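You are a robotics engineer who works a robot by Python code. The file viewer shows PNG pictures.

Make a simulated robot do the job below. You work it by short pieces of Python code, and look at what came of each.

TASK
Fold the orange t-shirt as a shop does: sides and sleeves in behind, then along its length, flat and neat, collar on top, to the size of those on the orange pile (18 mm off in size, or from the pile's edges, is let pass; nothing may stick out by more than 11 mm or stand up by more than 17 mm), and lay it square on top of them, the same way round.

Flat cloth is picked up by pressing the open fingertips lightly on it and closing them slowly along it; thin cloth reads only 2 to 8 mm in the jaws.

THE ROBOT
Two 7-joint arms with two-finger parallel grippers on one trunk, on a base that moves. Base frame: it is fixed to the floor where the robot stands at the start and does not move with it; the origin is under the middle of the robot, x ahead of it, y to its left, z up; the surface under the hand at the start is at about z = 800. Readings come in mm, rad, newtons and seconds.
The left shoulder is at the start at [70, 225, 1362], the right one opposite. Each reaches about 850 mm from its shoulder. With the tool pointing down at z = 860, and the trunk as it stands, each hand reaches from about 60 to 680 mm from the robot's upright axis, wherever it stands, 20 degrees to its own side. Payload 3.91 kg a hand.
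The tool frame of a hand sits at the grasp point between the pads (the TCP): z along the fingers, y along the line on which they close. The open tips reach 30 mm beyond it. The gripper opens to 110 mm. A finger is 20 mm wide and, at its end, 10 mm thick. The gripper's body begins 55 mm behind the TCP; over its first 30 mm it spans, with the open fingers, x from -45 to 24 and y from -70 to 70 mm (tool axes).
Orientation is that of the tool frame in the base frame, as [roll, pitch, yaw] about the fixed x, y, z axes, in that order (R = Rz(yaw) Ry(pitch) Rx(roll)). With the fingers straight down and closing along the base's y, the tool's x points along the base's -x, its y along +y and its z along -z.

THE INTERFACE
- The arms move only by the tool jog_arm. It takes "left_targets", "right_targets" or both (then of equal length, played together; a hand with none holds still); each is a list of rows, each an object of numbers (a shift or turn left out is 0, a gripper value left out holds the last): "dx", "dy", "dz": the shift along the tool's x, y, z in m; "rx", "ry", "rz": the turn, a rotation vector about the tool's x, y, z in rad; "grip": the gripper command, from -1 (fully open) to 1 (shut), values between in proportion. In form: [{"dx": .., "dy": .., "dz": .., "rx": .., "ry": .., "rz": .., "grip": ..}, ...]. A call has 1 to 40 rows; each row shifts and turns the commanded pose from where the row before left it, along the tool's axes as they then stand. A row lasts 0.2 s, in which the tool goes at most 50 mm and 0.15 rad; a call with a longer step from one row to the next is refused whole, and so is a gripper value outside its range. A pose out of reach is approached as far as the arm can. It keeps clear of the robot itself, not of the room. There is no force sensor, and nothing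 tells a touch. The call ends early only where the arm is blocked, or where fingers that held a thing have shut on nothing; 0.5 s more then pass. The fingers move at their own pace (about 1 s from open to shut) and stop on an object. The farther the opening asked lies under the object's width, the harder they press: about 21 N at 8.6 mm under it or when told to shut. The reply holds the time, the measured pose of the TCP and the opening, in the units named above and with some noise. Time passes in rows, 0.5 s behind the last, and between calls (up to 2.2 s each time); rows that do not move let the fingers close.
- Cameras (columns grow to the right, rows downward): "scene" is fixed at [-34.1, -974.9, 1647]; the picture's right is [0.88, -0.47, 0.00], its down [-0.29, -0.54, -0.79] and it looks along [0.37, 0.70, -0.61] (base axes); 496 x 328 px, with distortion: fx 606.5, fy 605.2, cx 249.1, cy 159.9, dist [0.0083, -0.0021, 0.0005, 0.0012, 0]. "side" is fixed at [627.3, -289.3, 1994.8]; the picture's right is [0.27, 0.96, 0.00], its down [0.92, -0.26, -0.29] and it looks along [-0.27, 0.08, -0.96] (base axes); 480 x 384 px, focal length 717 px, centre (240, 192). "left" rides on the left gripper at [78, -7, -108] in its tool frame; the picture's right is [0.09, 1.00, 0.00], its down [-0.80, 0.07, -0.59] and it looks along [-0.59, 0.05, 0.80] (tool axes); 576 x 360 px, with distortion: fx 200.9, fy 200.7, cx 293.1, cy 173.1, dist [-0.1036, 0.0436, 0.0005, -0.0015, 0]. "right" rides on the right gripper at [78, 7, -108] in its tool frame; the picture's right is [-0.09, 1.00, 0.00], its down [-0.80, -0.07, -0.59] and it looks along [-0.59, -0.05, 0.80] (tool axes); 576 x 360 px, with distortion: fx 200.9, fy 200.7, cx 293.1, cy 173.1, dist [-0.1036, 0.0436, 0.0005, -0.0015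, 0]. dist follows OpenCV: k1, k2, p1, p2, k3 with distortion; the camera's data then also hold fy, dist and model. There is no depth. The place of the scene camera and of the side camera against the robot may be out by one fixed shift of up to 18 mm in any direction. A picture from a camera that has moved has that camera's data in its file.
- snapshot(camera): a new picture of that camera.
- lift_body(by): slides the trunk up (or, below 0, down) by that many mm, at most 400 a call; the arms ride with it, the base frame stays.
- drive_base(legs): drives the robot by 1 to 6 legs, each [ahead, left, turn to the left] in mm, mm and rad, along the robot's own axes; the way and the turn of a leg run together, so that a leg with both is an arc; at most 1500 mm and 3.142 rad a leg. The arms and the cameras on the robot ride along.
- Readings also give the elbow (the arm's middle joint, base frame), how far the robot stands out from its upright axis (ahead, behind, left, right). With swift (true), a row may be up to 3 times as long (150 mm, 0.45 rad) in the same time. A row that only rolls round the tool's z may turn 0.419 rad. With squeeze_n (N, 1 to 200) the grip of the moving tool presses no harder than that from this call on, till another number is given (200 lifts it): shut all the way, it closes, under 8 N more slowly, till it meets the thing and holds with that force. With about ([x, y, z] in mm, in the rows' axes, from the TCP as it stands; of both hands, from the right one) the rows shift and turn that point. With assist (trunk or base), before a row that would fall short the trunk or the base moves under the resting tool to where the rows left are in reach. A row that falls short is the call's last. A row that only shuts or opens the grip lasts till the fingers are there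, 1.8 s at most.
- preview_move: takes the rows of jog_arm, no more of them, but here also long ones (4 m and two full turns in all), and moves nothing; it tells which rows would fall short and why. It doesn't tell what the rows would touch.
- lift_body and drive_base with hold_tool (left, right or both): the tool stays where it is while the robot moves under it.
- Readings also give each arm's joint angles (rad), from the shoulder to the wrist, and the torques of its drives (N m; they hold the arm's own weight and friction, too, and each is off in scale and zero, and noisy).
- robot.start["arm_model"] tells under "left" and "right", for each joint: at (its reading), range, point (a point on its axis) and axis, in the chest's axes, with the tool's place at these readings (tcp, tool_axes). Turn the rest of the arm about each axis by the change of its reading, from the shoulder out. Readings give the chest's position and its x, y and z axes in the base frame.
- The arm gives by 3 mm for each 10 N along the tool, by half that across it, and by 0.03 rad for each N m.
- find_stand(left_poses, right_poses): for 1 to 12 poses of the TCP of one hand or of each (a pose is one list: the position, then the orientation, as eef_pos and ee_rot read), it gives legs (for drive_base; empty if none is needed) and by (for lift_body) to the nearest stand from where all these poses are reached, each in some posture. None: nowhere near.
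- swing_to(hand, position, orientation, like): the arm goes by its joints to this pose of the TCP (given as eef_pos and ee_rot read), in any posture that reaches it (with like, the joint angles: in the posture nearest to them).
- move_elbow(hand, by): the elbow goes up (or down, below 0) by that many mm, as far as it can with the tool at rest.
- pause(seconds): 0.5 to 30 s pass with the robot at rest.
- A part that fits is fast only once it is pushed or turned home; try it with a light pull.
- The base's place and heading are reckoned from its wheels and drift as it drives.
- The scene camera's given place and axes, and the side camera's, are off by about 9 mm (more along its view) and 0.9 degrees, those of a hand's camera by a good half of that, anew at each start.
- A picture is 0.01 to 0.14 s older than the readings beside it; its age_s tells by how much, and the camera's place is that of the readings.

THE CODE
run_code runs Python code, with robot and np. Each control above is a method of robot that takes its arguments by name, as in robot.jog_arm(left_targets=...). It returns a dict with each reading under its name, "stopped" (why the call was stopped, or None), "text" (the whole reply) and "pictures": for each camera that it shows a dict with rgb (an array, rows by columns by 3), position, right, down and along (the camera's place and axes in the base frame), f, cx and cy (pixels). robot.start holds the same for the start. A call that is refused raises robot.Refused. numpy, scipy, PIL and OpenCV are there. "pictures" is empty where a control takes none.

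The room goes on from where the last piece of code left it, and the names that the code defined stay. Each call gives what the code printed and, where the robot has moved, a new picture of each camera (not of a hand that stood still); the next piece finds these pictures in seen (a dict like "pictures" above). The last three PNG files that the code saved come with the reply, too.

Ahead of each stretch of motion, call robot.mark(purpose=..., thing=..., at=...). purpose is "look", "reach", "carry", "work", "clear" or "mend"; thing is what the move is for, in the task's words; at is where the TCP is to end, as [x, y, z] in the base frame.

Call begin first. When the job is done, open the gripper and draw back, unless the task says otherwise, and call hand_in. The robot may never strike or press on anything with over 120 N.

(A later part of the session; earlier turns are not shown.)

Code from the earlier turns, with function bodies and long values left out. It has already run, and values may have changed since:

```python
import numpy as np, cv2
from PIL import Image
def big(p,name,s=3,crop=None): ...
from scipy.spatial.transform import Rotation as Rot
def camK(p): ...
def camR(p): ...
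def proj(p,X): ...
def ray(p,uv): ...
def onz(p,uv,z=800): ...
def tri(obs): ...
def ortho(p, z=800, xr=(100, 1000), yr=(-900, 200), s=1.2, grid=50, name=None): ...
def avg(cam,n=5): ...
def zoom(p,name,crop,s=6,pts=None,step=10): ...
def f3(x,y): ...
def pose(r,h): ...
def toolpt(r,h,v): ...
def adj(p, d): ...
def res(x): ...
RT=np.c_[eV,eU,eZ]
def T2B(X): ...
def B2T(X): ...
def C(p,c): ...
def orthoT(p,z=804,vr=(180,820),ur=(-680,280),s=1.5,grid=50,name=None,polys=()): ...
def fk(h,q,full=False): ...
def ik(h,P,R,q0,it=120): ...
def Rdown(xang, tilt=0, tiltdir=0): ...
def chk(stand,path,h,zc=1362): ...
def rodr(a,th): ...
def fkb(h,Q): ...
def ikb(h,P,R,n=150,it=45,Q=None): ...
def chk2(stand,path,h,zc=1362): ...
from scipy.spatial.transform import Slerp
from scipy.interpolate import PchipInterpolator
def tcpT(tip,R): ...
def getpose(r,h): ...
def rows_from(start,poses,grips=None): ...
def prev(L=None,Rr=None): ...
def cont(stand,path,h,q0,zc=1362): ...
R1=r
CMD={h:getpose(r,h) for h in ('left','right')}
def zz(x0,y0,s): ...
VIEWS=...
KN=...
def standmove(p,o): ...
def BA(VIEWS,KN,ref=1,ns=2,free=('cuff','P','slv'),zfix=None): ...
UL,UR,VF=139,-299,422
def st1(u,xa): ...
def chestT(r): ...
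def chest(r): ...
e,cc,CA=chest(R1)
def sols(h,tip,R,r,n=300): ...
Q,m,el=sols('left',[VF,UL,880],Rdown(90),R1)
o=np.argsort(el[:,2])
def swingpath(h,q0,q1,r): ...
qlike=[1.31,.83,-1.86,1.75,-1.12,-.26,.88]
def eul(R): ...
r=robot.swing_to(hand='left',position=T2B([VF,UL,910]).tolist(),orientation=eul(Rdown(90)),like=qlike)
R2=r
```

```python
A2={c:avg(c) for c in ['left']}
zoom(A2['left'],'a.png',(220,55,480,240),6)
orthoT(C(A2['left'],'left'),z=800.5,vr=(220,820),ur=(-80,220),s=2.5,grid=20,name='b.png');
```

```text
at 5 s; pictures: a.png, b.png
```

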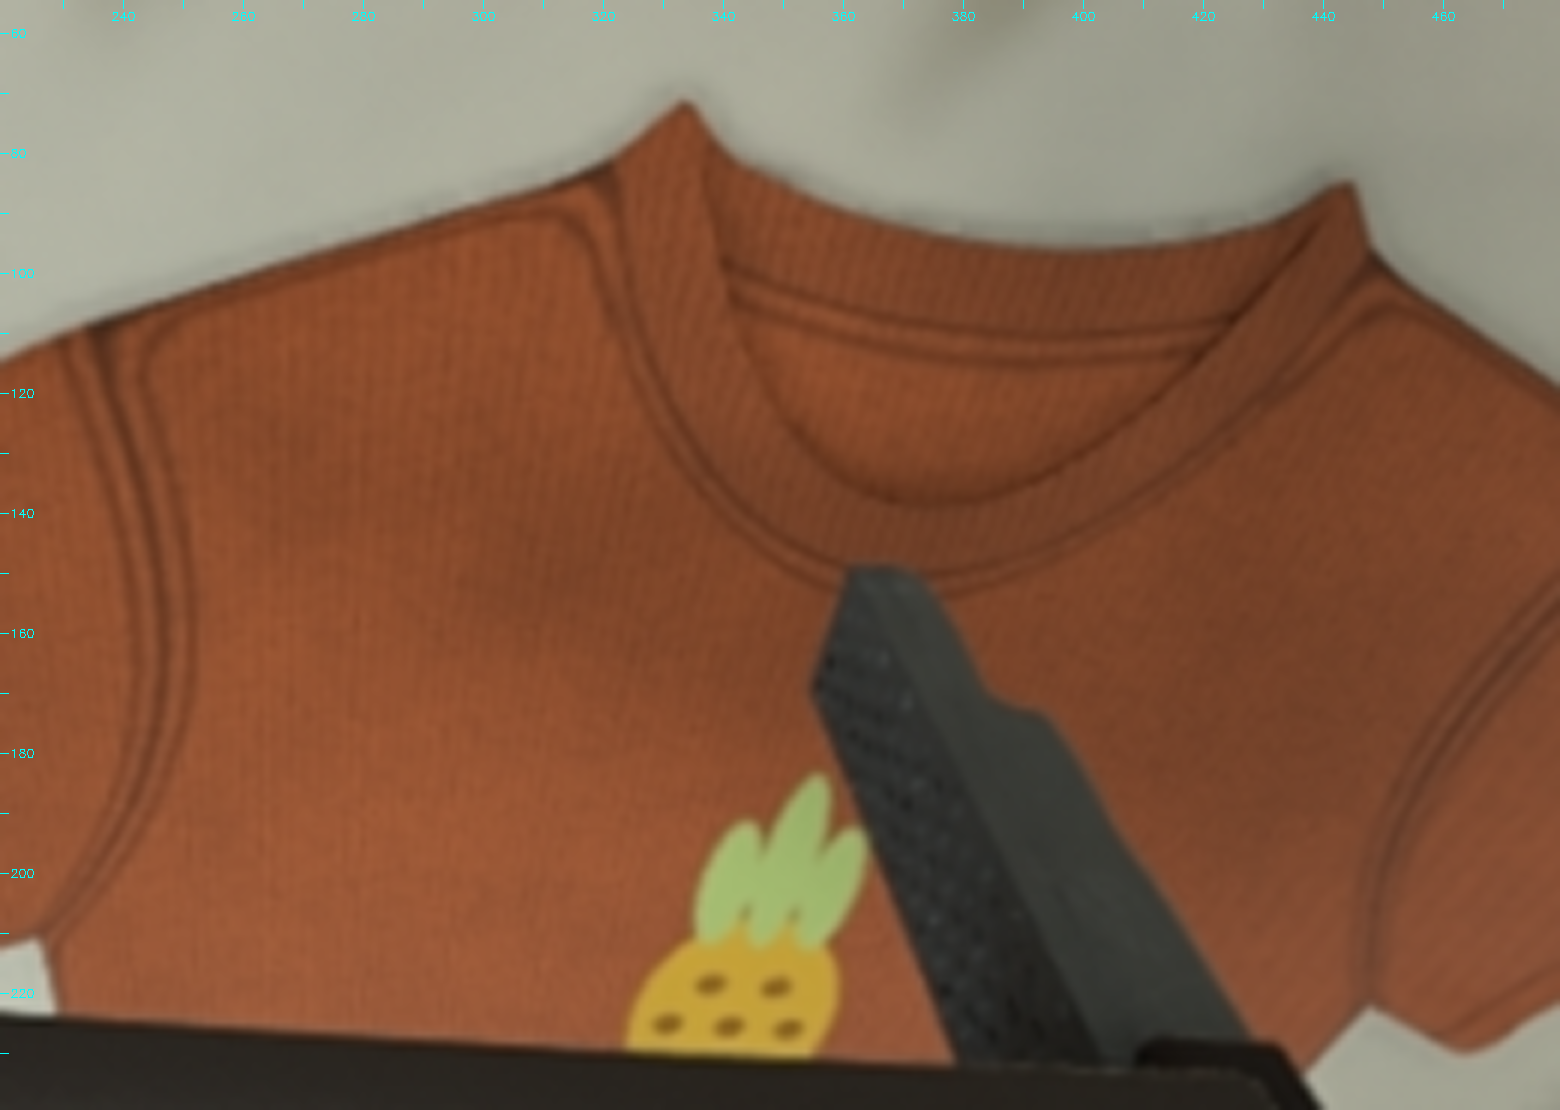

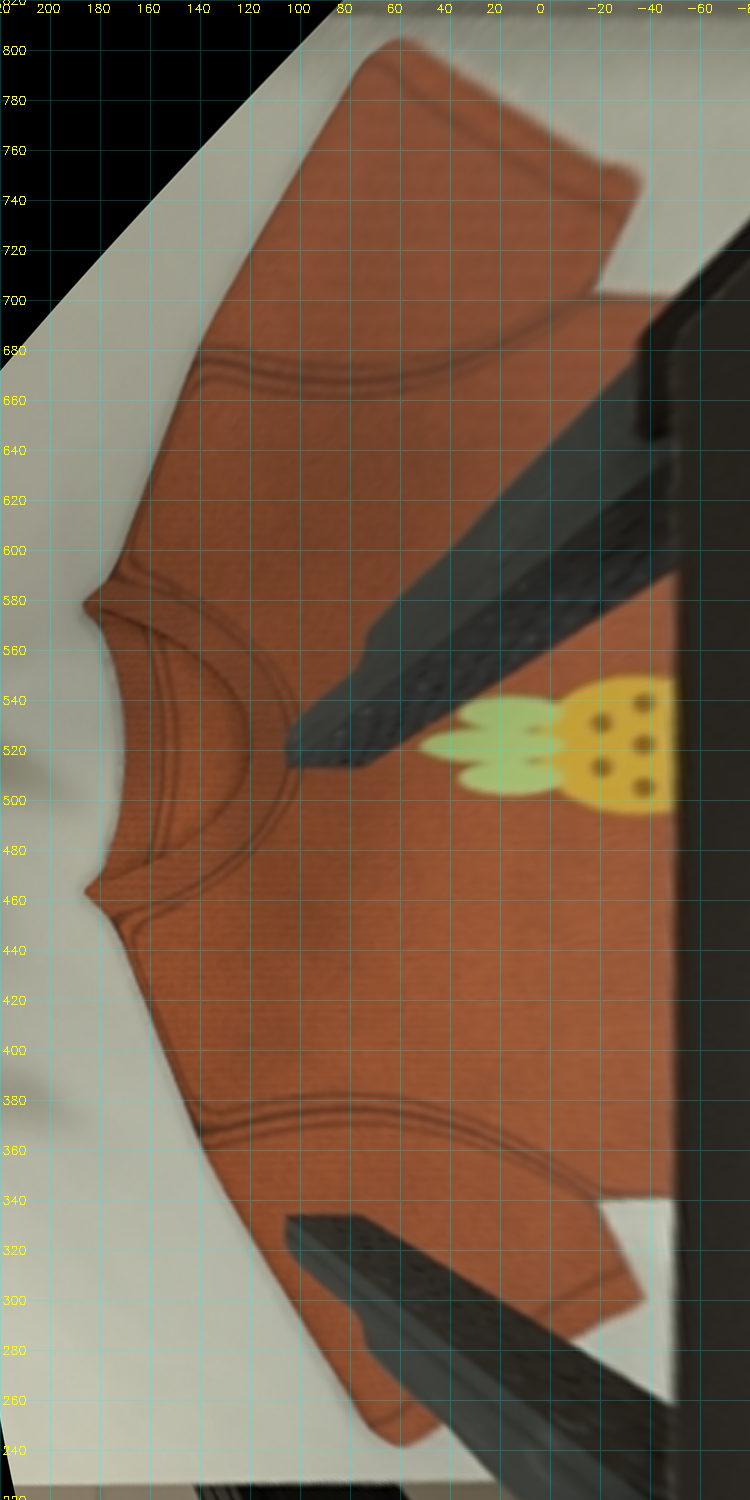

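```python
def gv(w): return 1-w/55.
GR={'left':110.,'right':110.}
def interp(start,way,n,ease=True,ts=None):
    pts=np.array([start[0]]+[w[0] for w in way],float);Rs=Rot.from_matrix([start[1]]+[w[1] for w in way])
    if ts is None:
        d=np.linalg.norm(np.diff(pts,axis=0),axis=1)+200*(Rs[:-1].inv()*Rs[1:]).magnitude()+1e-3
        ts=np.r_[0,np.cumsum(d)]
    ts=np.array(ts,float)/ts[-1]
    s=np.arange(1,n+1)/n
    if ease: s=.5*s+.5*(3*s**2-2*s**3) if ease is True else (3*s**2-2*s**3)
    s=np.clip(s,0,1)
    P=PchipInterpolator(ts,pts)(s);RR=Slerp(ts,Rs)(s).as_matrix()
    return list(zip(P,RR))
LAST=None
def play(L=None,Rr=None,gl=None,gr=None,**kw):
    global LAST
    if L: kw['left_targets']=rows_from(CMD['left'],L,None if gl is None else [None if g is None else gv(g) for g in gl])
    if Rr: kw['right_targets']=rows_from(CMD['right'],Rr,None if gr is None else [None if g is None else gv(g) for g in gr])
    r=robot.jog_arm(**kw);LAST=r
    if L: CMD['left']=(np.array(L[-1][0],float),L[-1][1])
    if Rr: CMD['right']=(np.array(Rr[-1][0],float),Rr[-1][1])
    rep(r);return r
def rep(r):
    if r['stopped']: print('STOPPED',r['stopped']);print(r['text'])
    for h in('left','right'):
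        p,R=getpose(r,h);print(h,p.round(1),'err',(p-CMD[h][0]).round(1),np.degrees(Rot.from_matrix(R@CMD[h][1].T).as_rotvec()).round(1),'w',r[h+'_grip_width'],'tq',r[h+'_joint torques'])
CMD['right']=getpose(R2,'right')
n=14
L=interp(CMD['left'],[([VF,UL,815],Rdown(90))],n)
Rr=interp(CMD['right'],[([410,-345,910],Rdown(255)),([VF,UR,815],Rdown(270))],n)
g=[None]*4+list(np.linspace(100,40,8))+[40,40]
robot.mark(purpose='reach',thing='orange t-shirt, hem and shoulder on the near fold line',at=T2B([VF,UR,830]).tolist())
r=play(L,Rr,g,g);print(r['text'])
```

```text
left [421.5 140.3 825.2] err [-0.5  1.3 10.2] [-0.2  0.3  0. ] w 48.5 tq [20.74, 2.1, 6.12, 1.71, -0.05, -0.21, 0.11]
right [ 408.8 -342.6  909. ] err [-13.2 -43.6  94. ] [ -0.2   0.1 -15. ] w 48.8 tq [13.18, 1.73, 3.42, -1.8, -0.06, -0.13, 0.02]
clock: 8.5
left_eef_pos: [442.7, -39.4, 855.2]
left_ee_rot: [-3.136, 0.004, 1.161]
left_grip_width: 48.5
left_joint angles: [1.223, 0.778, -1.929, 1.621, -0.974, -0.271, 0.803]
left_joint torques: [20.74, 2.1, 6.12, 1.71, -0.05, -0.21, 0.11]
left_elbow: [399.0, 199.0, 1279.0]
right_eef_pos: [238.4, -477.2, 939.0]
right_ee_rot: [3.14, -0.003, -2.243]
right_grip_width: 48.8
right_joint angles: [-1.154, 2.555, 0.349, 1.944, -0.553, 0.026, 1.41]
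right_joint torques: [13.18, 1.73, 3.42, -1.8, -0.06, -0.13, 0.02]
right_elbow: [105.0, -554.0, 1448.0]
right hand out of reach, approached as far as the arm can: row 11 (row 11: joint 1, 2 at its end (1 is at the shoulder); short by 22.0 mm and 0.07 rad)
left joints allow a turn about the tool's z of: [4.014, -2.443]
right joints allow a turn about the tool's z of: [1.571, -4.363]
trunk travel left (down, up): [-857.0, 83.0]
robot x, y, heading: [-27.1, -79.7, -0.41]
stands out: [490.0, 260.0, 500.0, 460.0]
chest position: [-21.5, -79.3, 1362.1]
chest axes: [[0.918, -0.3966, -0.004], [0.3966, 0.918, 0.0], [0.0037, -0.0016, 1.0]]
at 9 s; pictures: scene, right, left, side
```

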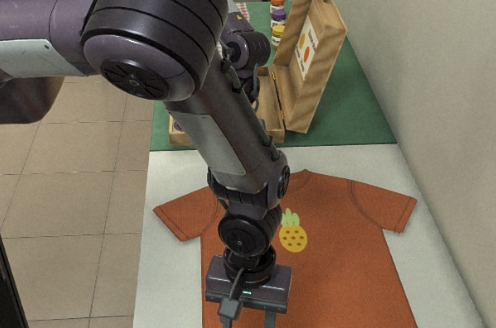

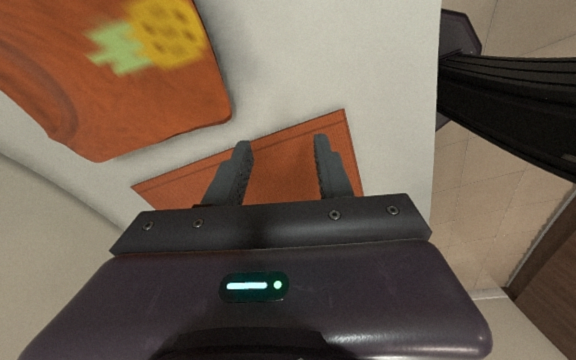

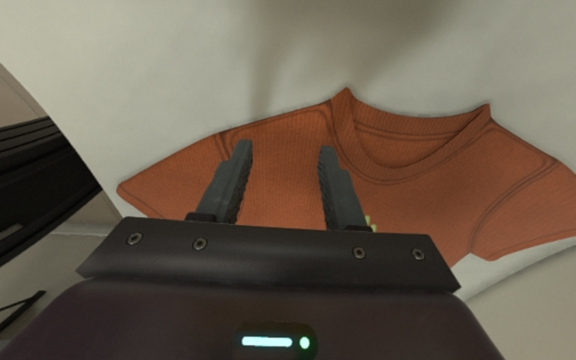

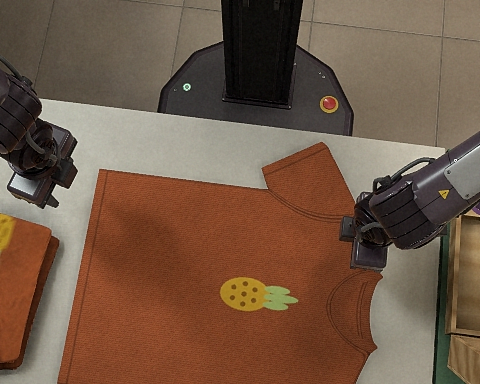

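```python
R3=LAST
CMD={h:getpose(R3,h) for h in CMD}
A3={c:avg(c,3) for c in ['left','right']}
prev(None,st1(UR,270))
Q,m,el=sols('right',[VF,UR,890],Rdown(270),R3)
o=np.argsort(el[:,2])
for i in o[::6]: print(Q[i].round(2),m[i].round(2),el[i].round())
i=np.argmin(np.abs(Q-np.array(qlike)).sum(1));qr=Q[i];print(qr)
swingpath('right',R3['right_joint angles'],qr,R3)
```

```text
right hand would fall short: row 1, 2, 3, 4, 8, 9, 10 (row 1: joint 1, 2 at its end (1 is at the shoulder); short by 74.0 mm and 0.262 rad; another posture of the arm reaches the last pose; with assist the robot looks for a place from which the rows are in reach)
[-0.11  0.02 -0.03  1.87  0.08 -1.76 -1.61] 0.25 [  65. -308. 1062.]
[-0.1  -0.08  0.11  1.86 -0.36 -1.77 -1.33] 0.24 [  69. -281. 1063.]
[-0.05  0.16 -0.24  1.83  0.69 -1.79 -1.99] 0.22 [  81. -345. 1065.]
[-0.01  0.21 -0.33  1.81  0.92 -1.82 -2.13] 0.19 [  94. -360. 1068.]
[ 0.03  0.26 -0.41  1.78  1.1  -1.86 -2.24] 0.15 [ 106. -373. 1072.]
[ 0.14 -0.38  0.56  1.72 -1.43 -1.96 -0.71] 0.03 [ 133. -203. 1084.]
[ 0.15 -0.39  0.59  1.71 -1.47 -1.98 -0.69] 0.0 [ 137. -199. 1087.]
[ 0.16  0.38 -0.61  1.71  1.47 -1.98 -2.43] 0.0 [ 139. -405. 1087.]
[ 0.73  0.83 -1.06  1.71 -1.47 -0.55  0.71] 0.0 [ 231. -512. 1209.]
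[ 0.74  0.83 -1.07  1.71 -1.47 -0.54  0.71] 0.0 [ 231. -512. 1209.]
[ 0.74  0.83 -1.07  1.71 -1.47 -0.54  0.71] 0.0 [ 231. -512. 1210.]
[ 0.74  0.83 -1.07  1.71 -1.47 -0.54  0.71] 0.0 [ 231. -512. 1210.]
[ 1.05  0.88 -1.5   1.75 -1.28 -0.37  0.8 ] 0.18 [ 259. -521. 1263.]
[ 1.28  0.87 -1.8   1.77 -1.16 -0.27  0.87] 0.31 [ 278. -519. 1298.]
[ 1.44  0.83 -2.02  1.79 -1.05 -0.2   0.93] 0.42 [ 293. -511. 1327.]
[ 1.64  0.73 -2.31  1.81 -0.89 -0.1   1.03] 0.26 [ 313. -491. 1366.]
[ 1.77  0.62 -2.5   1.83 -0.74 -0.03  1.12] 0.06 [ 328. -467. 1396.]
[ 1.8   0.58 -2.57  1.84 -0.69 -0.01  1.15] 0.0 [ 333. -457. 1406.]
[ 1.29086221  0.86478145 -1.81705184  1.77071265 -1.14763101 -0.26506093  0.87352196]
0.0 tip [ 406. -340.  911.] z [ 0.   -0.01 -1.  ] elbow [ 318. -462. 1448.] wrist [ 406. -339. 1131.]
0.12 tip [ 432. -496.  967.] z [ 0.11 -0.18 -0.98] elbow [ 250. -516. 1487.] wrist [ 408. -457. 1182.]
0.25 tip [ 399. -593.  990.] z [ 0.12 -0.24 -0.96] elbow [ 177. -558. 1487.] wrist [ 372. -540. 1202.]
0.38 tip [ 352. -619.  968.] z [ 0.09 -0.2  -0.98] elbow [ 119. -587. 1451.] wrist [ 332. -575. 1182.]
0.5 tip [ 327. -579.  919.] z [ 0.06 -0.07 -1.  ] elbow [  92. -602. 1393.] wrist [ 314. -563. 1139.]
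0.62 tip [ 333. -496.  878.] z [ 0.03  0.07 -1.  ] elbow [ 103. -601. 1332.] wrist [ 327. -512. 1097.]
0.75 tip [ 357. -403.  860.] z [-0.01  0.16 -0.99] elbow [ 148. -585. 1287.] wrist [ 359. -438. 1078.]
0.88 tip [ 386. -330.  867.] z [-0.04  0.14 -0.99] elbow [ 213. -557. 1275.] wrist [ 394. -361. 1084.]
1.0 tip [ 422. -299.  890.] z [-0.  0. -1.] elbow [ 279. -518. 1301.] wrist [ 422. -299. 1110.]
at 9 s; pictures: scene, side
```

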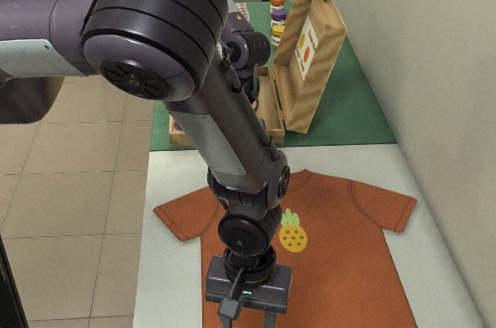

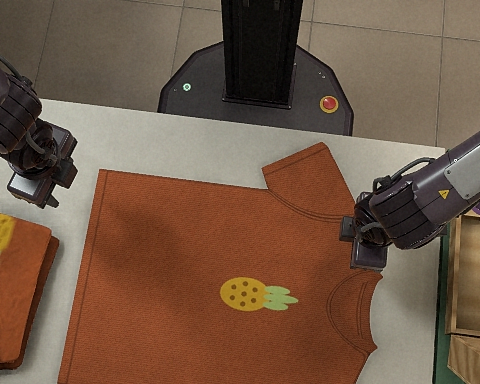

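```python
Q,m,el=sols('right',[VF,UR,895],Rdown(270),R3)
i=np.argmin(np.abs(Q-np.array([1.1,.88,-1.55,1.75,-1.26,-.35,.81])).sum(1));qr=Q[i];print(qr)
swingpath('right',R3['right_joint angles'],qr,R3)
robot.mark(purpose='reach',thing='orange t-shirt, hem on the near fold line',at=T2B([VF,UR,925]).tolist())
try:
    r=robot.swing_to(hand='right',position=T2B([VF,UR,925]).tolist(),orientation=eul(Rdown(270)),like=qr.tolist())
    print(r['text']);R4=r;CMD['right']=(np.array([VF,UR,895.]),Rdown(270));rep(r)
except robot.Refused as e: print(e)
```

```text
[ 1.09369841  0.88686763 -1.54053327  1.75997273 -1.27781678 -0.35326288  0.81763596]
0.0 tip [ 406. -340.  911.] z [ 0.   -0.01 -1.  ] elbow [ 318. -462. 1448.] wrist [ 406. -339. 1131.]
0.12 tip [ 435. -488.  964.] z [ 0.11 -0.18 -0.98] elbow [ 254. -515. 1484.] wrist [ 410. -449. 1180.]
0.25 tip [ 407. -586.  991.] z [ 0.12 -0.26 -0.96] elbow [ 184. -557. 1484.] wrist [ 380. -529. 1202.]
0.38 tip [ 362. -621.  975.] z [ 0.09 -0.24 -0.97] elbow [ 127. -586. 1452.] wrist [ 343. -568. 1188.]
0.5 tip [ 333. -595.  933.] z [ 0.05 -0.14 -0.99] elbow [  97. -601. 1397.] wrist [ 323. -564. 1151.]
0.62 tip [ 334. -525.  891.] z [ 0.01 -0.01 -1.  ] elbow [ 100. -601. 1336.] wrist [ 331. -522. 1111.]
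0.75 tip [ 356. -436.  869.] z [-0.02  0.08 -1.  ] elbow [ 136. -588. 1285.] wrist [ 359. -453. 1088.]
0.88 tip [ 387. -354.  872.] z [-0.03  0.09 -1.  ] elbow [ 195. -561. 1261.] wrist [ 394. -374. 1091.]
1.0 tip [ 422. -299.  895.] z [-0.  0. -1.] elbow [ 261. -522. 1269.] wrist [ 422. -299. 1115.]
clock: 13.4
left_eef_pos: [442.7, -39.7, 855.6]
left_ee_rot: [-3.136, 0.004, 1.161]
left_grip_width: 48.5
left_joint angles: [1.237, 0.775, -1.944, 1.625, -0.969, -0.264, 0.81]
left_joint torques: [20.98, 1.33, 6.42, 1.39, -0.11, -0.08, 0.07]
left_elbow: [400.0, 198.0, 1280.0]
right_eef_pos: [267.8, -442.7, 925.1]
right_ee_rot: [-3.14, 0.0, -1.979]
right_grip_width: 48.8
right_joint angles: [1.066, 0.888, -1.501, 1.775, -1.3, -0.375, 0.824]
right_joint torques: [11.81, 2.87, 6.83, 2.41, 0.0, -0.01, 0.07]
right_elbow: [26.0, -585.0, 1264.0]
trunk travel left (down, up): [-857.0, 83.0]
robot x, y, heading: [-27.1, -79.7, -0.41]
stands out: [500.0, 260.0, 500.0, 520.0]
chest position: [-21.7, -79.5, 1361.5]
chest axes: [[0.918, -0.3966, -0.0039], [0.3966, 0.918, 0.0001], [0.0035, -0.0017, 1.0]]
left [421.6 140.  825.6] err [ 0.1 -0.3  0.4] [0. 0. 0.] w 48.5 tq [20.98, 1.33, 6.42, 1.39, -0.11, -0.08, 0.07]
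right [ 422.2 -299.2  895.1] err [ 0.2 -0.2  0.1] [ 0.  -0.1  0.1] w 48.8 tq [11.81, 2.87, 6.83, 2.41, 0.0, -0.01, 0.07]
at 13 s; pictures: scene, right, side
```

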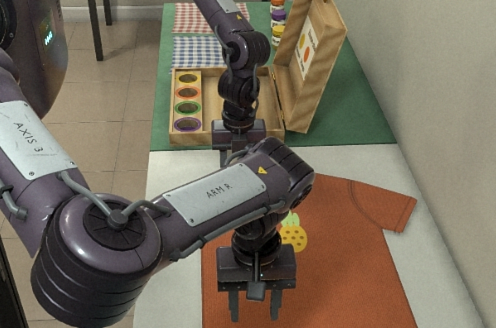

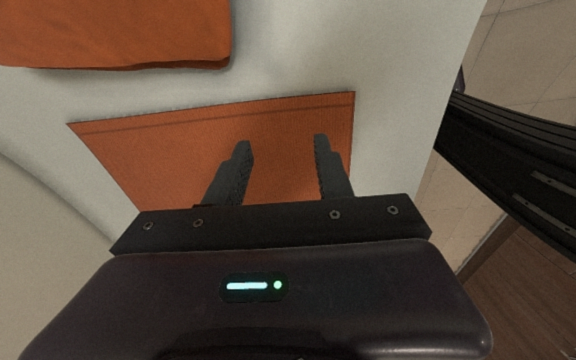

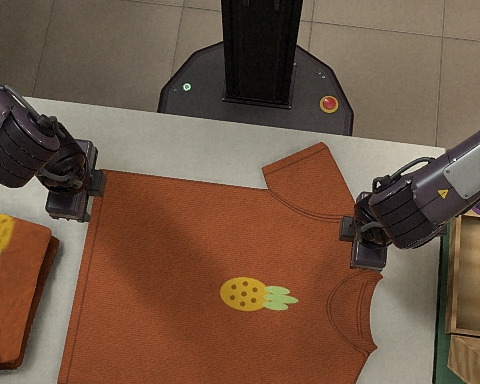

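```python
A4={c:avg(c) for c in ['right','left']}
zoom(A4['right'],'a.png',(50,40,380,160),5);zoom(A4['left'],'b.png',(200,70,520,160),5);zoom(A3['right'],'c.png',(80,0,370,210),5)
```

```text
at 13 s; pictures: a.png, b.png, c.png
```

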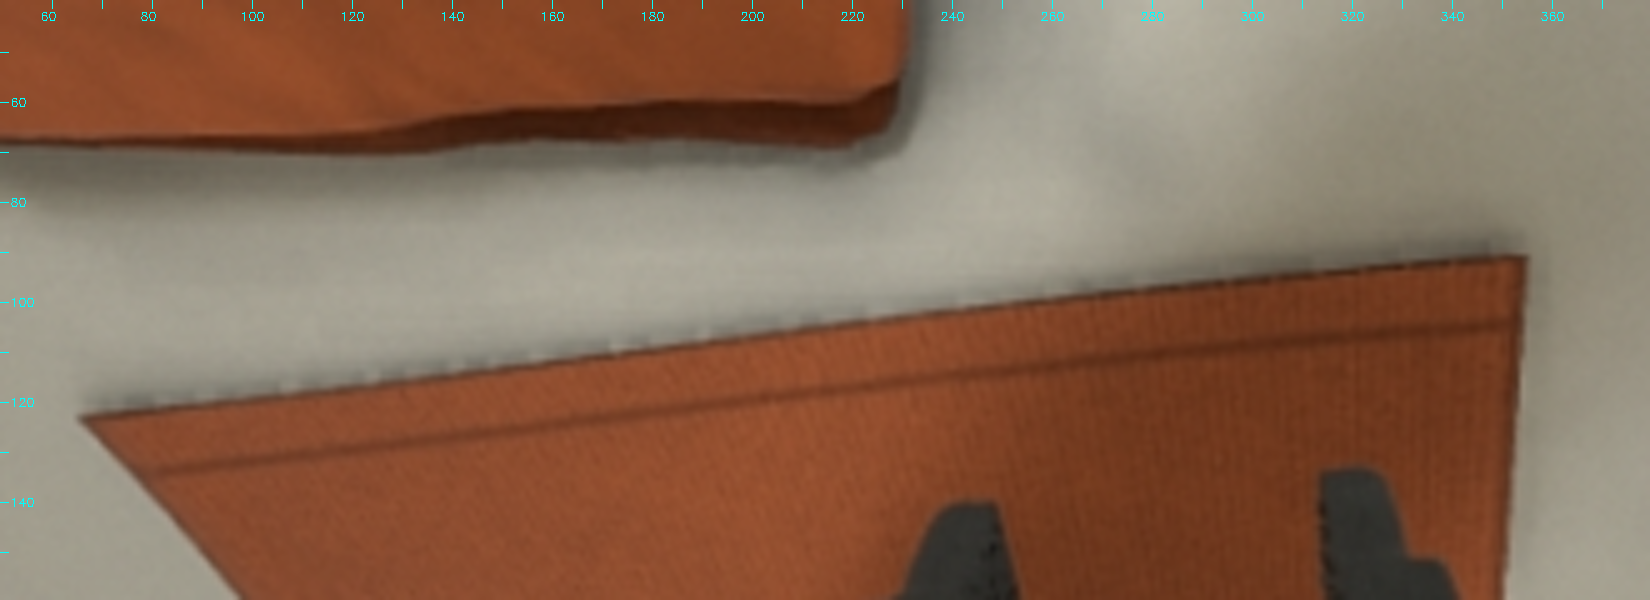

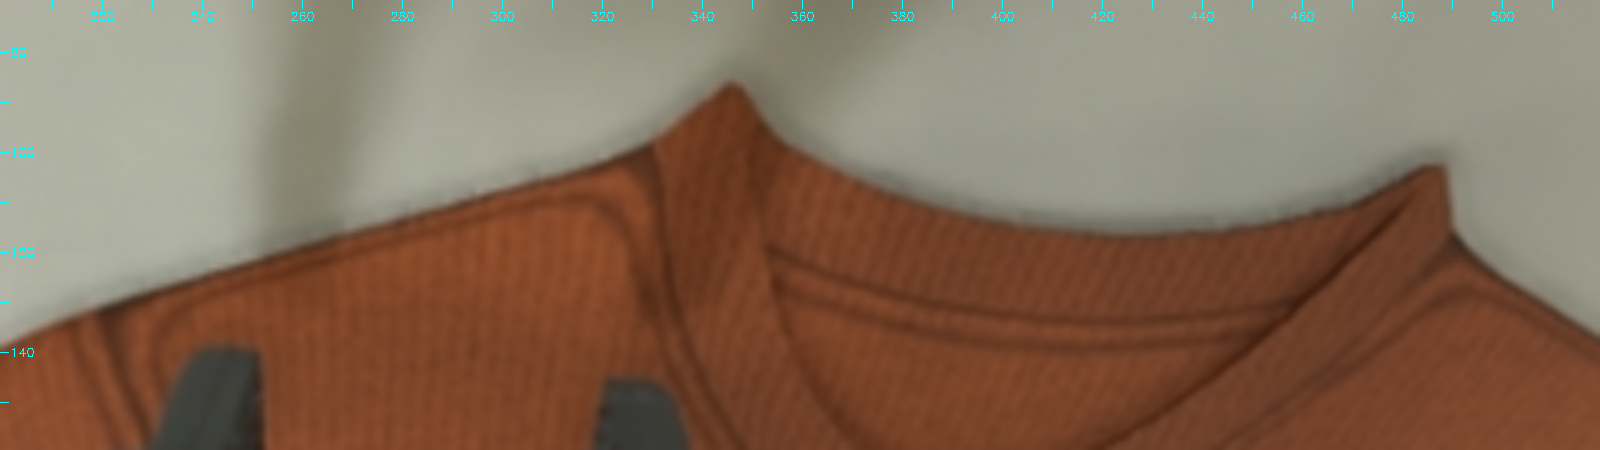

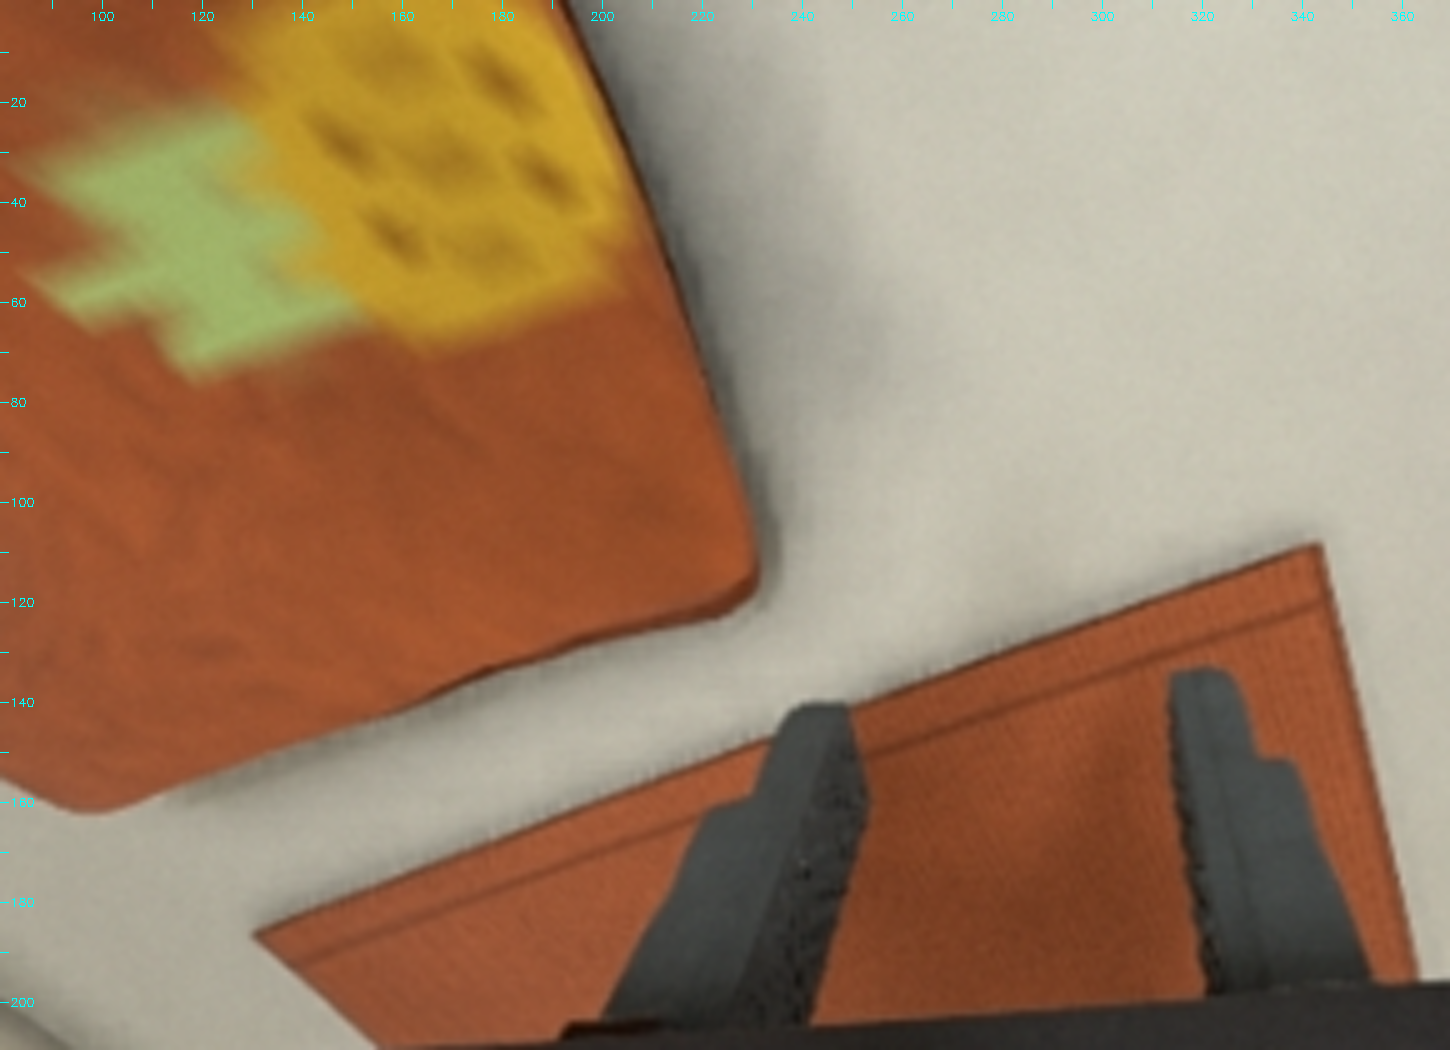

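```python
a=zz(50,40,5);b=zz(200,70,5);c=zz(80,0,5);d=zz(220,55,6)
VIEWS+=[('right',A4['right'],1,dict(hemF=a(76,416),hemN=a(1528,255))),
('right',A3['right'],1,dict(hemF=c(249,934),hemN=c(1322,541),Pd1=c(501,83),Pd2=c(548,181),Pd3=c(346,146),Pd4=c(396,238),Pleaf=c(62,303))),
('left',A4['left'],1,dict(colN=b(734,80),colF=b(1444,162))),
('left',A2['left'],1,dict(colN=d(686,97),colF=d(1351,179),dot=d(729,1026),leaf=d(821,773),armN=d(39,937),armF=d(1369,1004)))]
W,Z0,OFF=BA(VIEWS,KN)
```

```text
side None {}
scene None {}
left 0 {}
right 0 {}
left 1 {}
right 1 {}
right 1 {}
right 1 {'hemF': (0.9, 0.4)}
left 1 {}
left 1 {}
[-0.4 -0.7][-0.3 -0.2][ 0.7 -0.5][0.1 0.7][-0.4 -0.1][-0.2  0.6][-0.6 -0.3][-0.7  0.6]
cost 35.75580668734867 z 800.5 0.7 stands [-0.652  0.194  0.008  0.    -0.    -0.   ]
side [ -2.732 -11.795  14.418   0.019   0.003   0.001]
scene [ 2.03  -5.478 10.302 -0.011 -0.003  0.018]
left [ 6.558 -6.914  8.64   0.011  0.002  0.002]
right [ 7.994  0.854 -1.445 -0.003  0.001 -0.009]
PcolL [ 693.  -416.2  835. ] [10.   9.4 20. ]
PcolR [ 690.9 -524.8  825.8] [1.3 2.4 2.2]
Pd1 [ 462.3 -459.5  833.7] [0.5 0.6 0.9]
Pd2 [ 463.1 -444.4  834.6] [0.5 0.5 0.9]
Pd3 [ 496.6 -463.1  829.9] [0.5 0.6 1. ]
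Pd4 [ 497.8 -448.2  831. ] [0.5 0.7 1. ]
Pleaf [ 568.3 -462.6  830.4] [0.7 0.8 1.1]
PshR [ 659.7 -565.8  834.5] [1.1 2.4 2. ]
armF [705.8 -19.1 800.1] [0.8 0.8 0.9]
armN [339.2 -21.3 800.1] [0.4 0.5 0.8]
colF [578.9 187.4 800.1] [0.5 0.5 0.8]
colN [463.2 186.5 800.2] [0.4 0.4 0.8]
cuffF [743.  -33.7 802.5] [1.8 1.  1.7]
cuffN [302.9 -36.4 801.9] [0.9 1.  1.8]
dot [522.7 -37.3 801.2] [0.5 0.5 0.7]
hemF [ 706.  -312.2  800.5] [1.5 0.8 0.9]
hemN [ 342.3 -314.1  800.4] [0.4 0.5 0.9]
leaf [521.5  52.7 801.2] [0.5 0.5 0.8]
slvF [801.5  62.  803.4] [3.9 2.9 3.2]
slvN [240.5  63.  799.9] [1.  1.2 1.9]
at 13 s; pictures: none, as the robot has not moved
```

```python
def both(wl,wr,n,gl=None,gr=None,ease=True,ts=None,check=True,**kw):
    L=interp(CMD['left'],wl,n,ease,ts) if wl else None;Rr=interp(CMD['right'],wr,n,ease,ts) if wr else None
    return run(L,Rr,gl,gr,check,**kw)
def run(L,Rr,gl=None,gr=None,check=True,**kw):
    if check:
        k={}
        if L: k['left_targets']=rows_from(CMD['left'],L)
        if Rr: k['right_targets']=rows_from(CMD['right'],Rr)
        t=robot.preview_move(**k)['text']
        if 'every row is in reach' not in t: print('NOT RUN:',t);return None
    return play(L,Rr,gl,gr,**kw)
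VL,VR,UL,UR=422,425,141,-299
L=interp(CMD['left'],[([VL,UL,805],Rdown(90))],6)+[([VL,UL,z],Rdown(90)) for z in (802.5,800.5)]
Rr=interp(CMD['right'],[([VR,UR,805],Rdown(270))],6)+[([VR,UR,z],Rdown(270)) for z in (802.5,800.5)]
robot.mark(purpose='reach',thing='orange t-shirt, hem and shoulder on the near fold line',at=T2B([VR,UR,830]).tolist())
r=run(L,Rr,[40]*8,[40]*8)
```

```text
left [422.3 140.6 801.9] err [ 0.3 -0.4  1.4] [ 0.1 -0.1  0. ] w 39.6 tq [18.68, 1.45, 5.62, 1.34, -0.17, -0.02, 0.08]
right [ 425.  -298.7  802.7] err [0.  0.3 2.2] [ 0.  -0.1  0.1] w 40.0 tq [9.96, 3.38, 4.69, 1.3, 0.19, 0.02, 0.05]
at 15 s; pictures: scene, right, left, side
```

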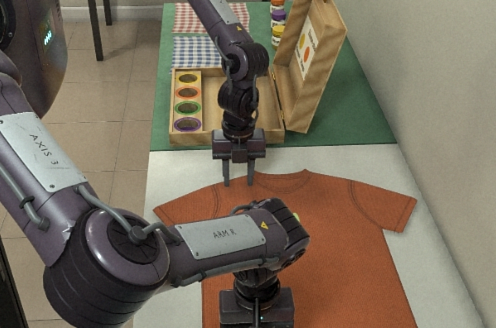

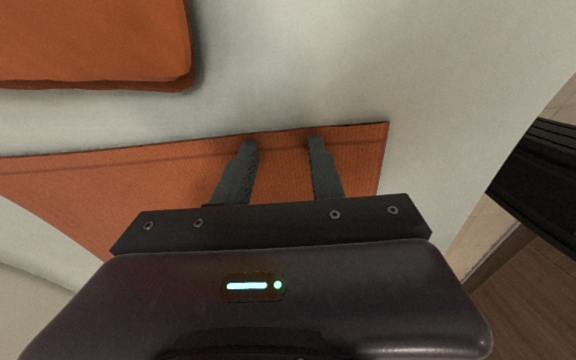

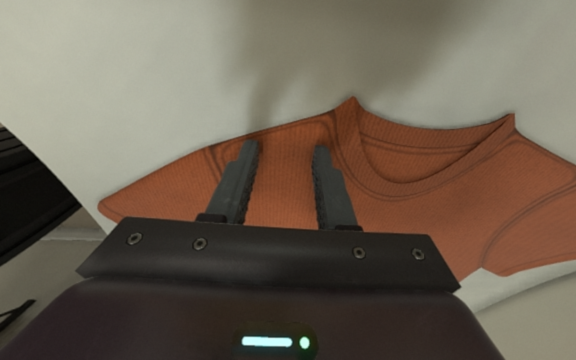

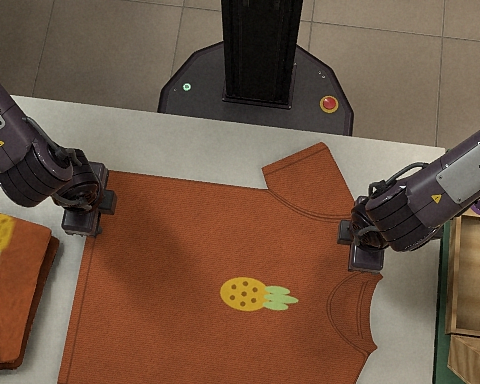

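```python
robot.mark(purpose='work',thing='orange t-shirt: pinch the near fold line',at=T2B([VR,UR,831]).tolist())
g=[36,32,28,24,20,16,12,6,0,0]
L=[([VL,UL,800.5],Rdown(90))]*len(g);Rr=[([VR,UR,801.0],Rdown(270))]*len(g)
r=run(L,Rr,g,g,check=False);print(r['clock'])
def look(crops=(('left',(190,80,390,240)),('right',(180,80,380,240))),s=4,name='a.png',n=3):
    ims=[]
    for c,(x0,y0,x1,y1) in crops:
        p=avg(c,n);ims.append(cv2.resize(p['rgb'][y0:y1,x0:x1],None,fx=s,fy=s,interpolation=cv2.INTER_CUBIC))
    Image.fromarray(np.hstack(ims)).save(name)
look()
```

```text
left [422.  140.5 802.1] err [-0.  -0.5  1.6] [ 0.1 -0.2 -0.1] w 7.0 tq [19.35, 2.11, 5.26, 1.26, -0.24, -0.27, 0.07]
right [ 425.9 -298.5  802.8] err [0.9 0.5 1.8] [-0.1  0.1  0.2] w 7.8 tq [11.11, 4.08, 4.78, 1.18, 0.06, -0.27, 0.03]
24.0
at 24 s; pictures: scene, right, left, side, a.png
```

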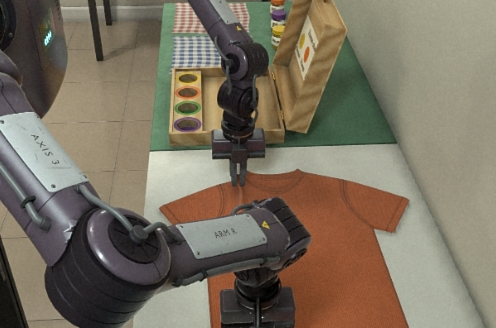

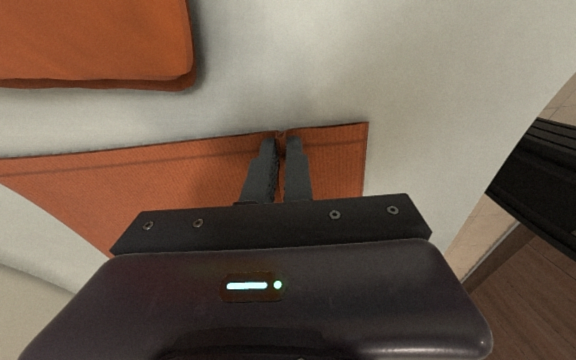

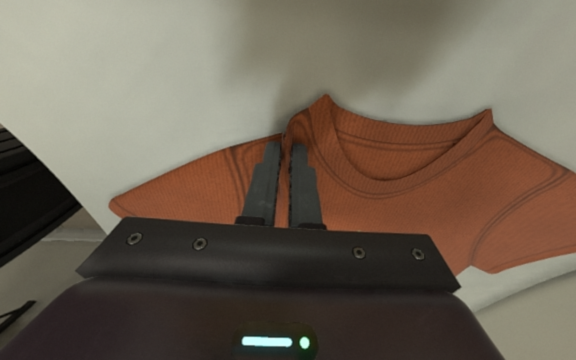

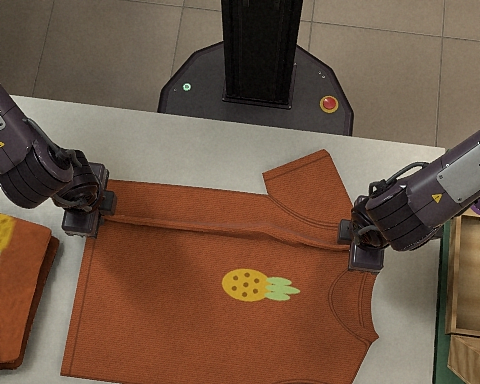

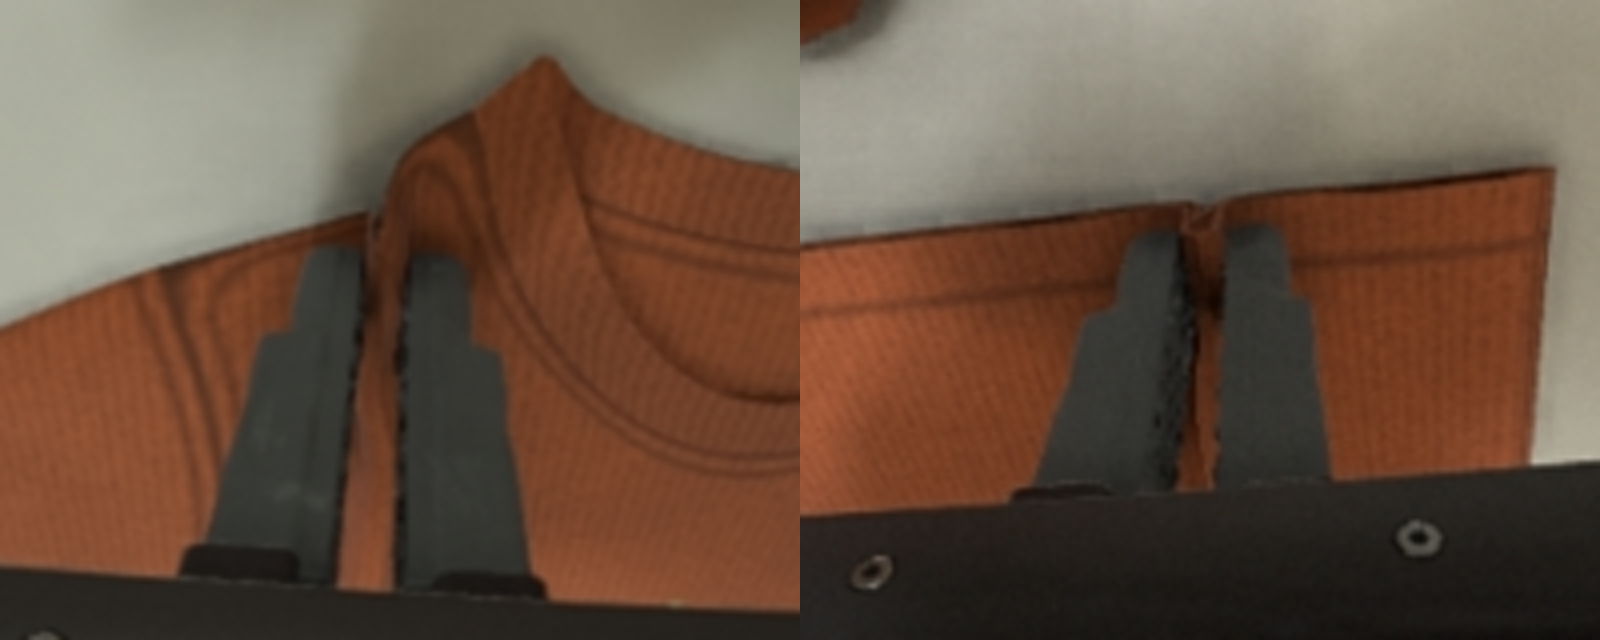

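```python
A5={c:avg(c,3) for c in ['side','left','right']}
orthoT(C(A5['side'],'side'),z=801,vr=(220,720),ur=(-360,240),s=2.2,grid=20,name='a.png')
print('hemN',B2T(onz(C(A5['right'],'right'),zz(180,80,4)(1556-800,168),801)),'colN',B2T(onz(C(A5['left'],'left'),zz(190,80,4)(545,55),801)))
robot.mark(purpose='work',thing='orange t-shirt: lift by the near fold line so that side and sleeve hang behind',at=T2B([450,UR,1030]).tolist())
r=both([([VL+3,UL+1,830],Rdown(90)),([455,UL+2,1000],Rdown(90))],[([VR+3,UR-1,830],Rdown(270)),([456,UR-2,1000],Rdown(270))],14)
look(crops=(('left',(90,60,490,240)),('right',(80,60,480,240))),s=2,name='b.png')
```

```text
hemN [[ 359.93078473 -313.80450383  801.        ]] colN [[445.55961446 185.98529654 801.        ]]
left [ 454.3  141.5 1000.6] err [-0.7 -1.5  0.6] [ 0.1 -0.1 -0.1] w 3.7 tq [21.35, -0.18, 7.22, -0.47, -0.28, -0.26, 0.05]
right [ 455.7 -301.4 1000.2] err [-0.3 -0.4  0.2] [-0.1  0.2  0.1] w 3.7 tq [13.65, 1.09, 7.27, -0.84, -0.13, -0.15, -0.02]
at 28 s; pictures: scene, right, left, side, a.png, b.png
```

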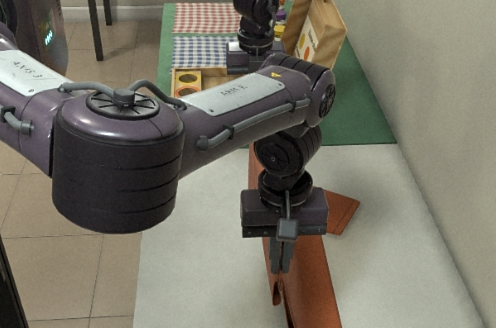

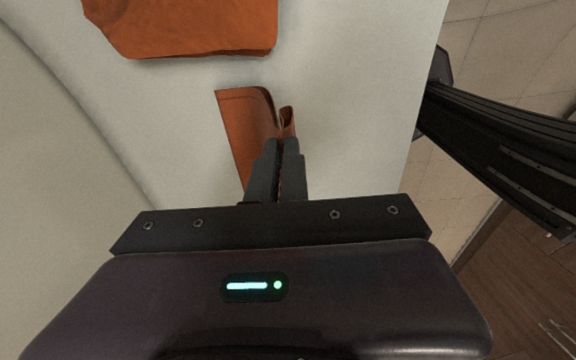

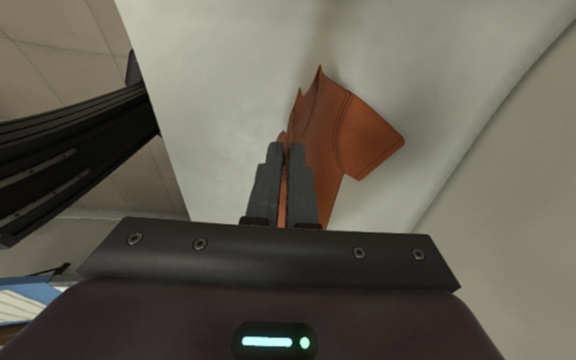

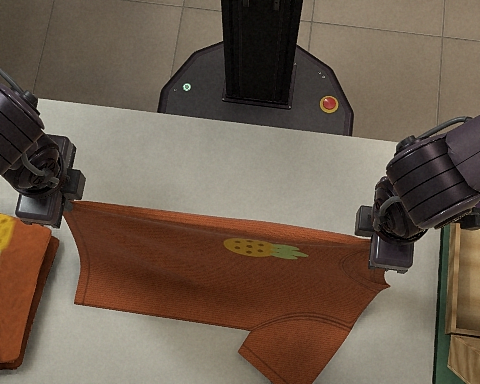

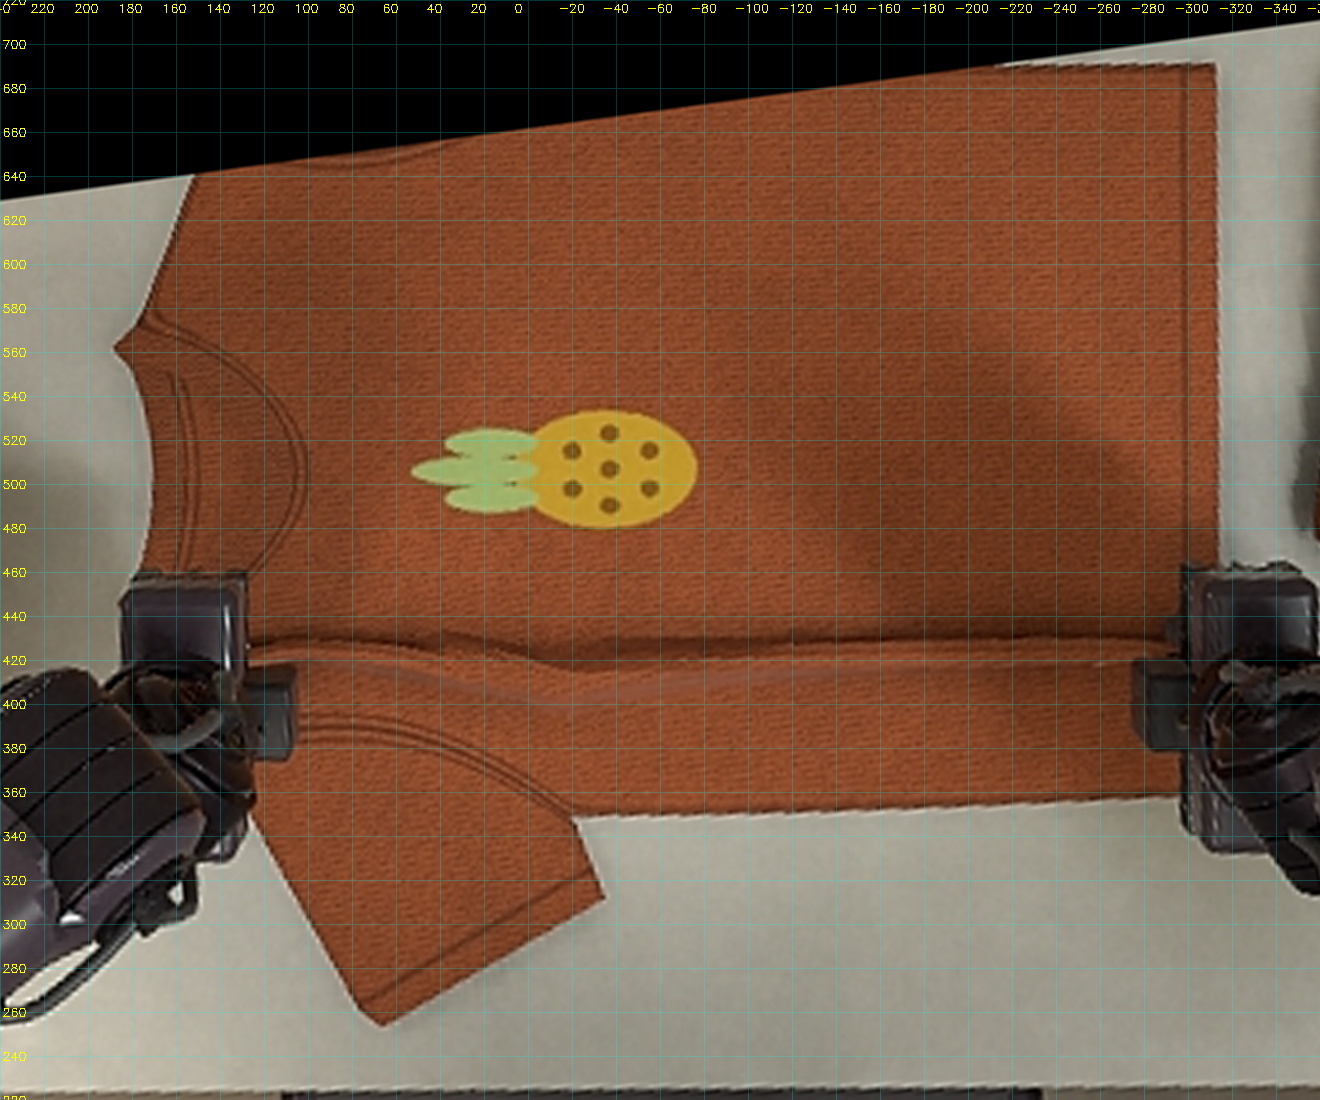

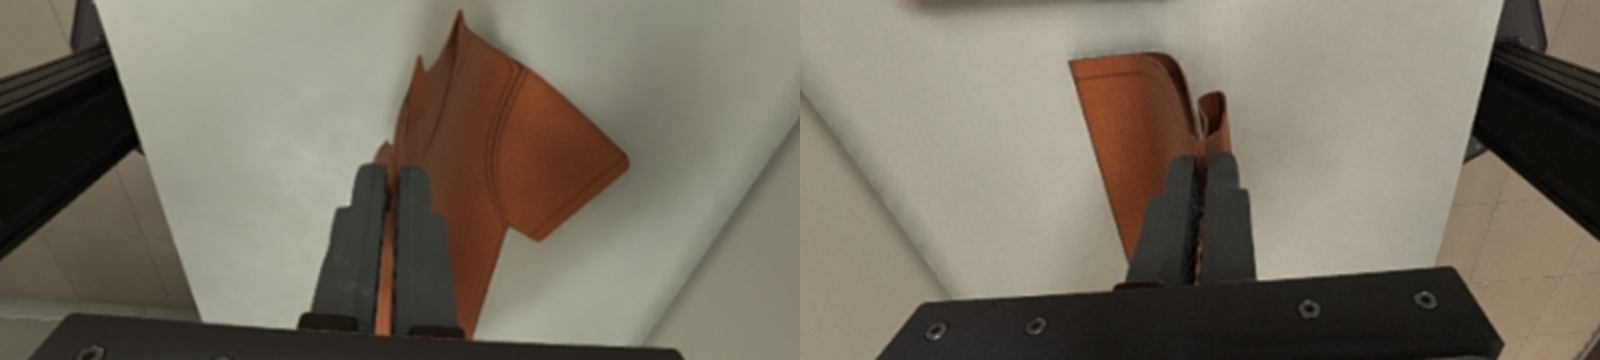

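```python
A6={c:avg(c,4) for c in ['side','left','right','scene']}
zoom(A6['right'],'a.png',(200,70,340,220),8);zoom(A6['side'],'b.png',(40,170,420,384),4);zoom(A6['left'],'c.png',(240,50,420,230),6)
```

```text
at 28 s; pictures: a.png, b.png, c.png
```

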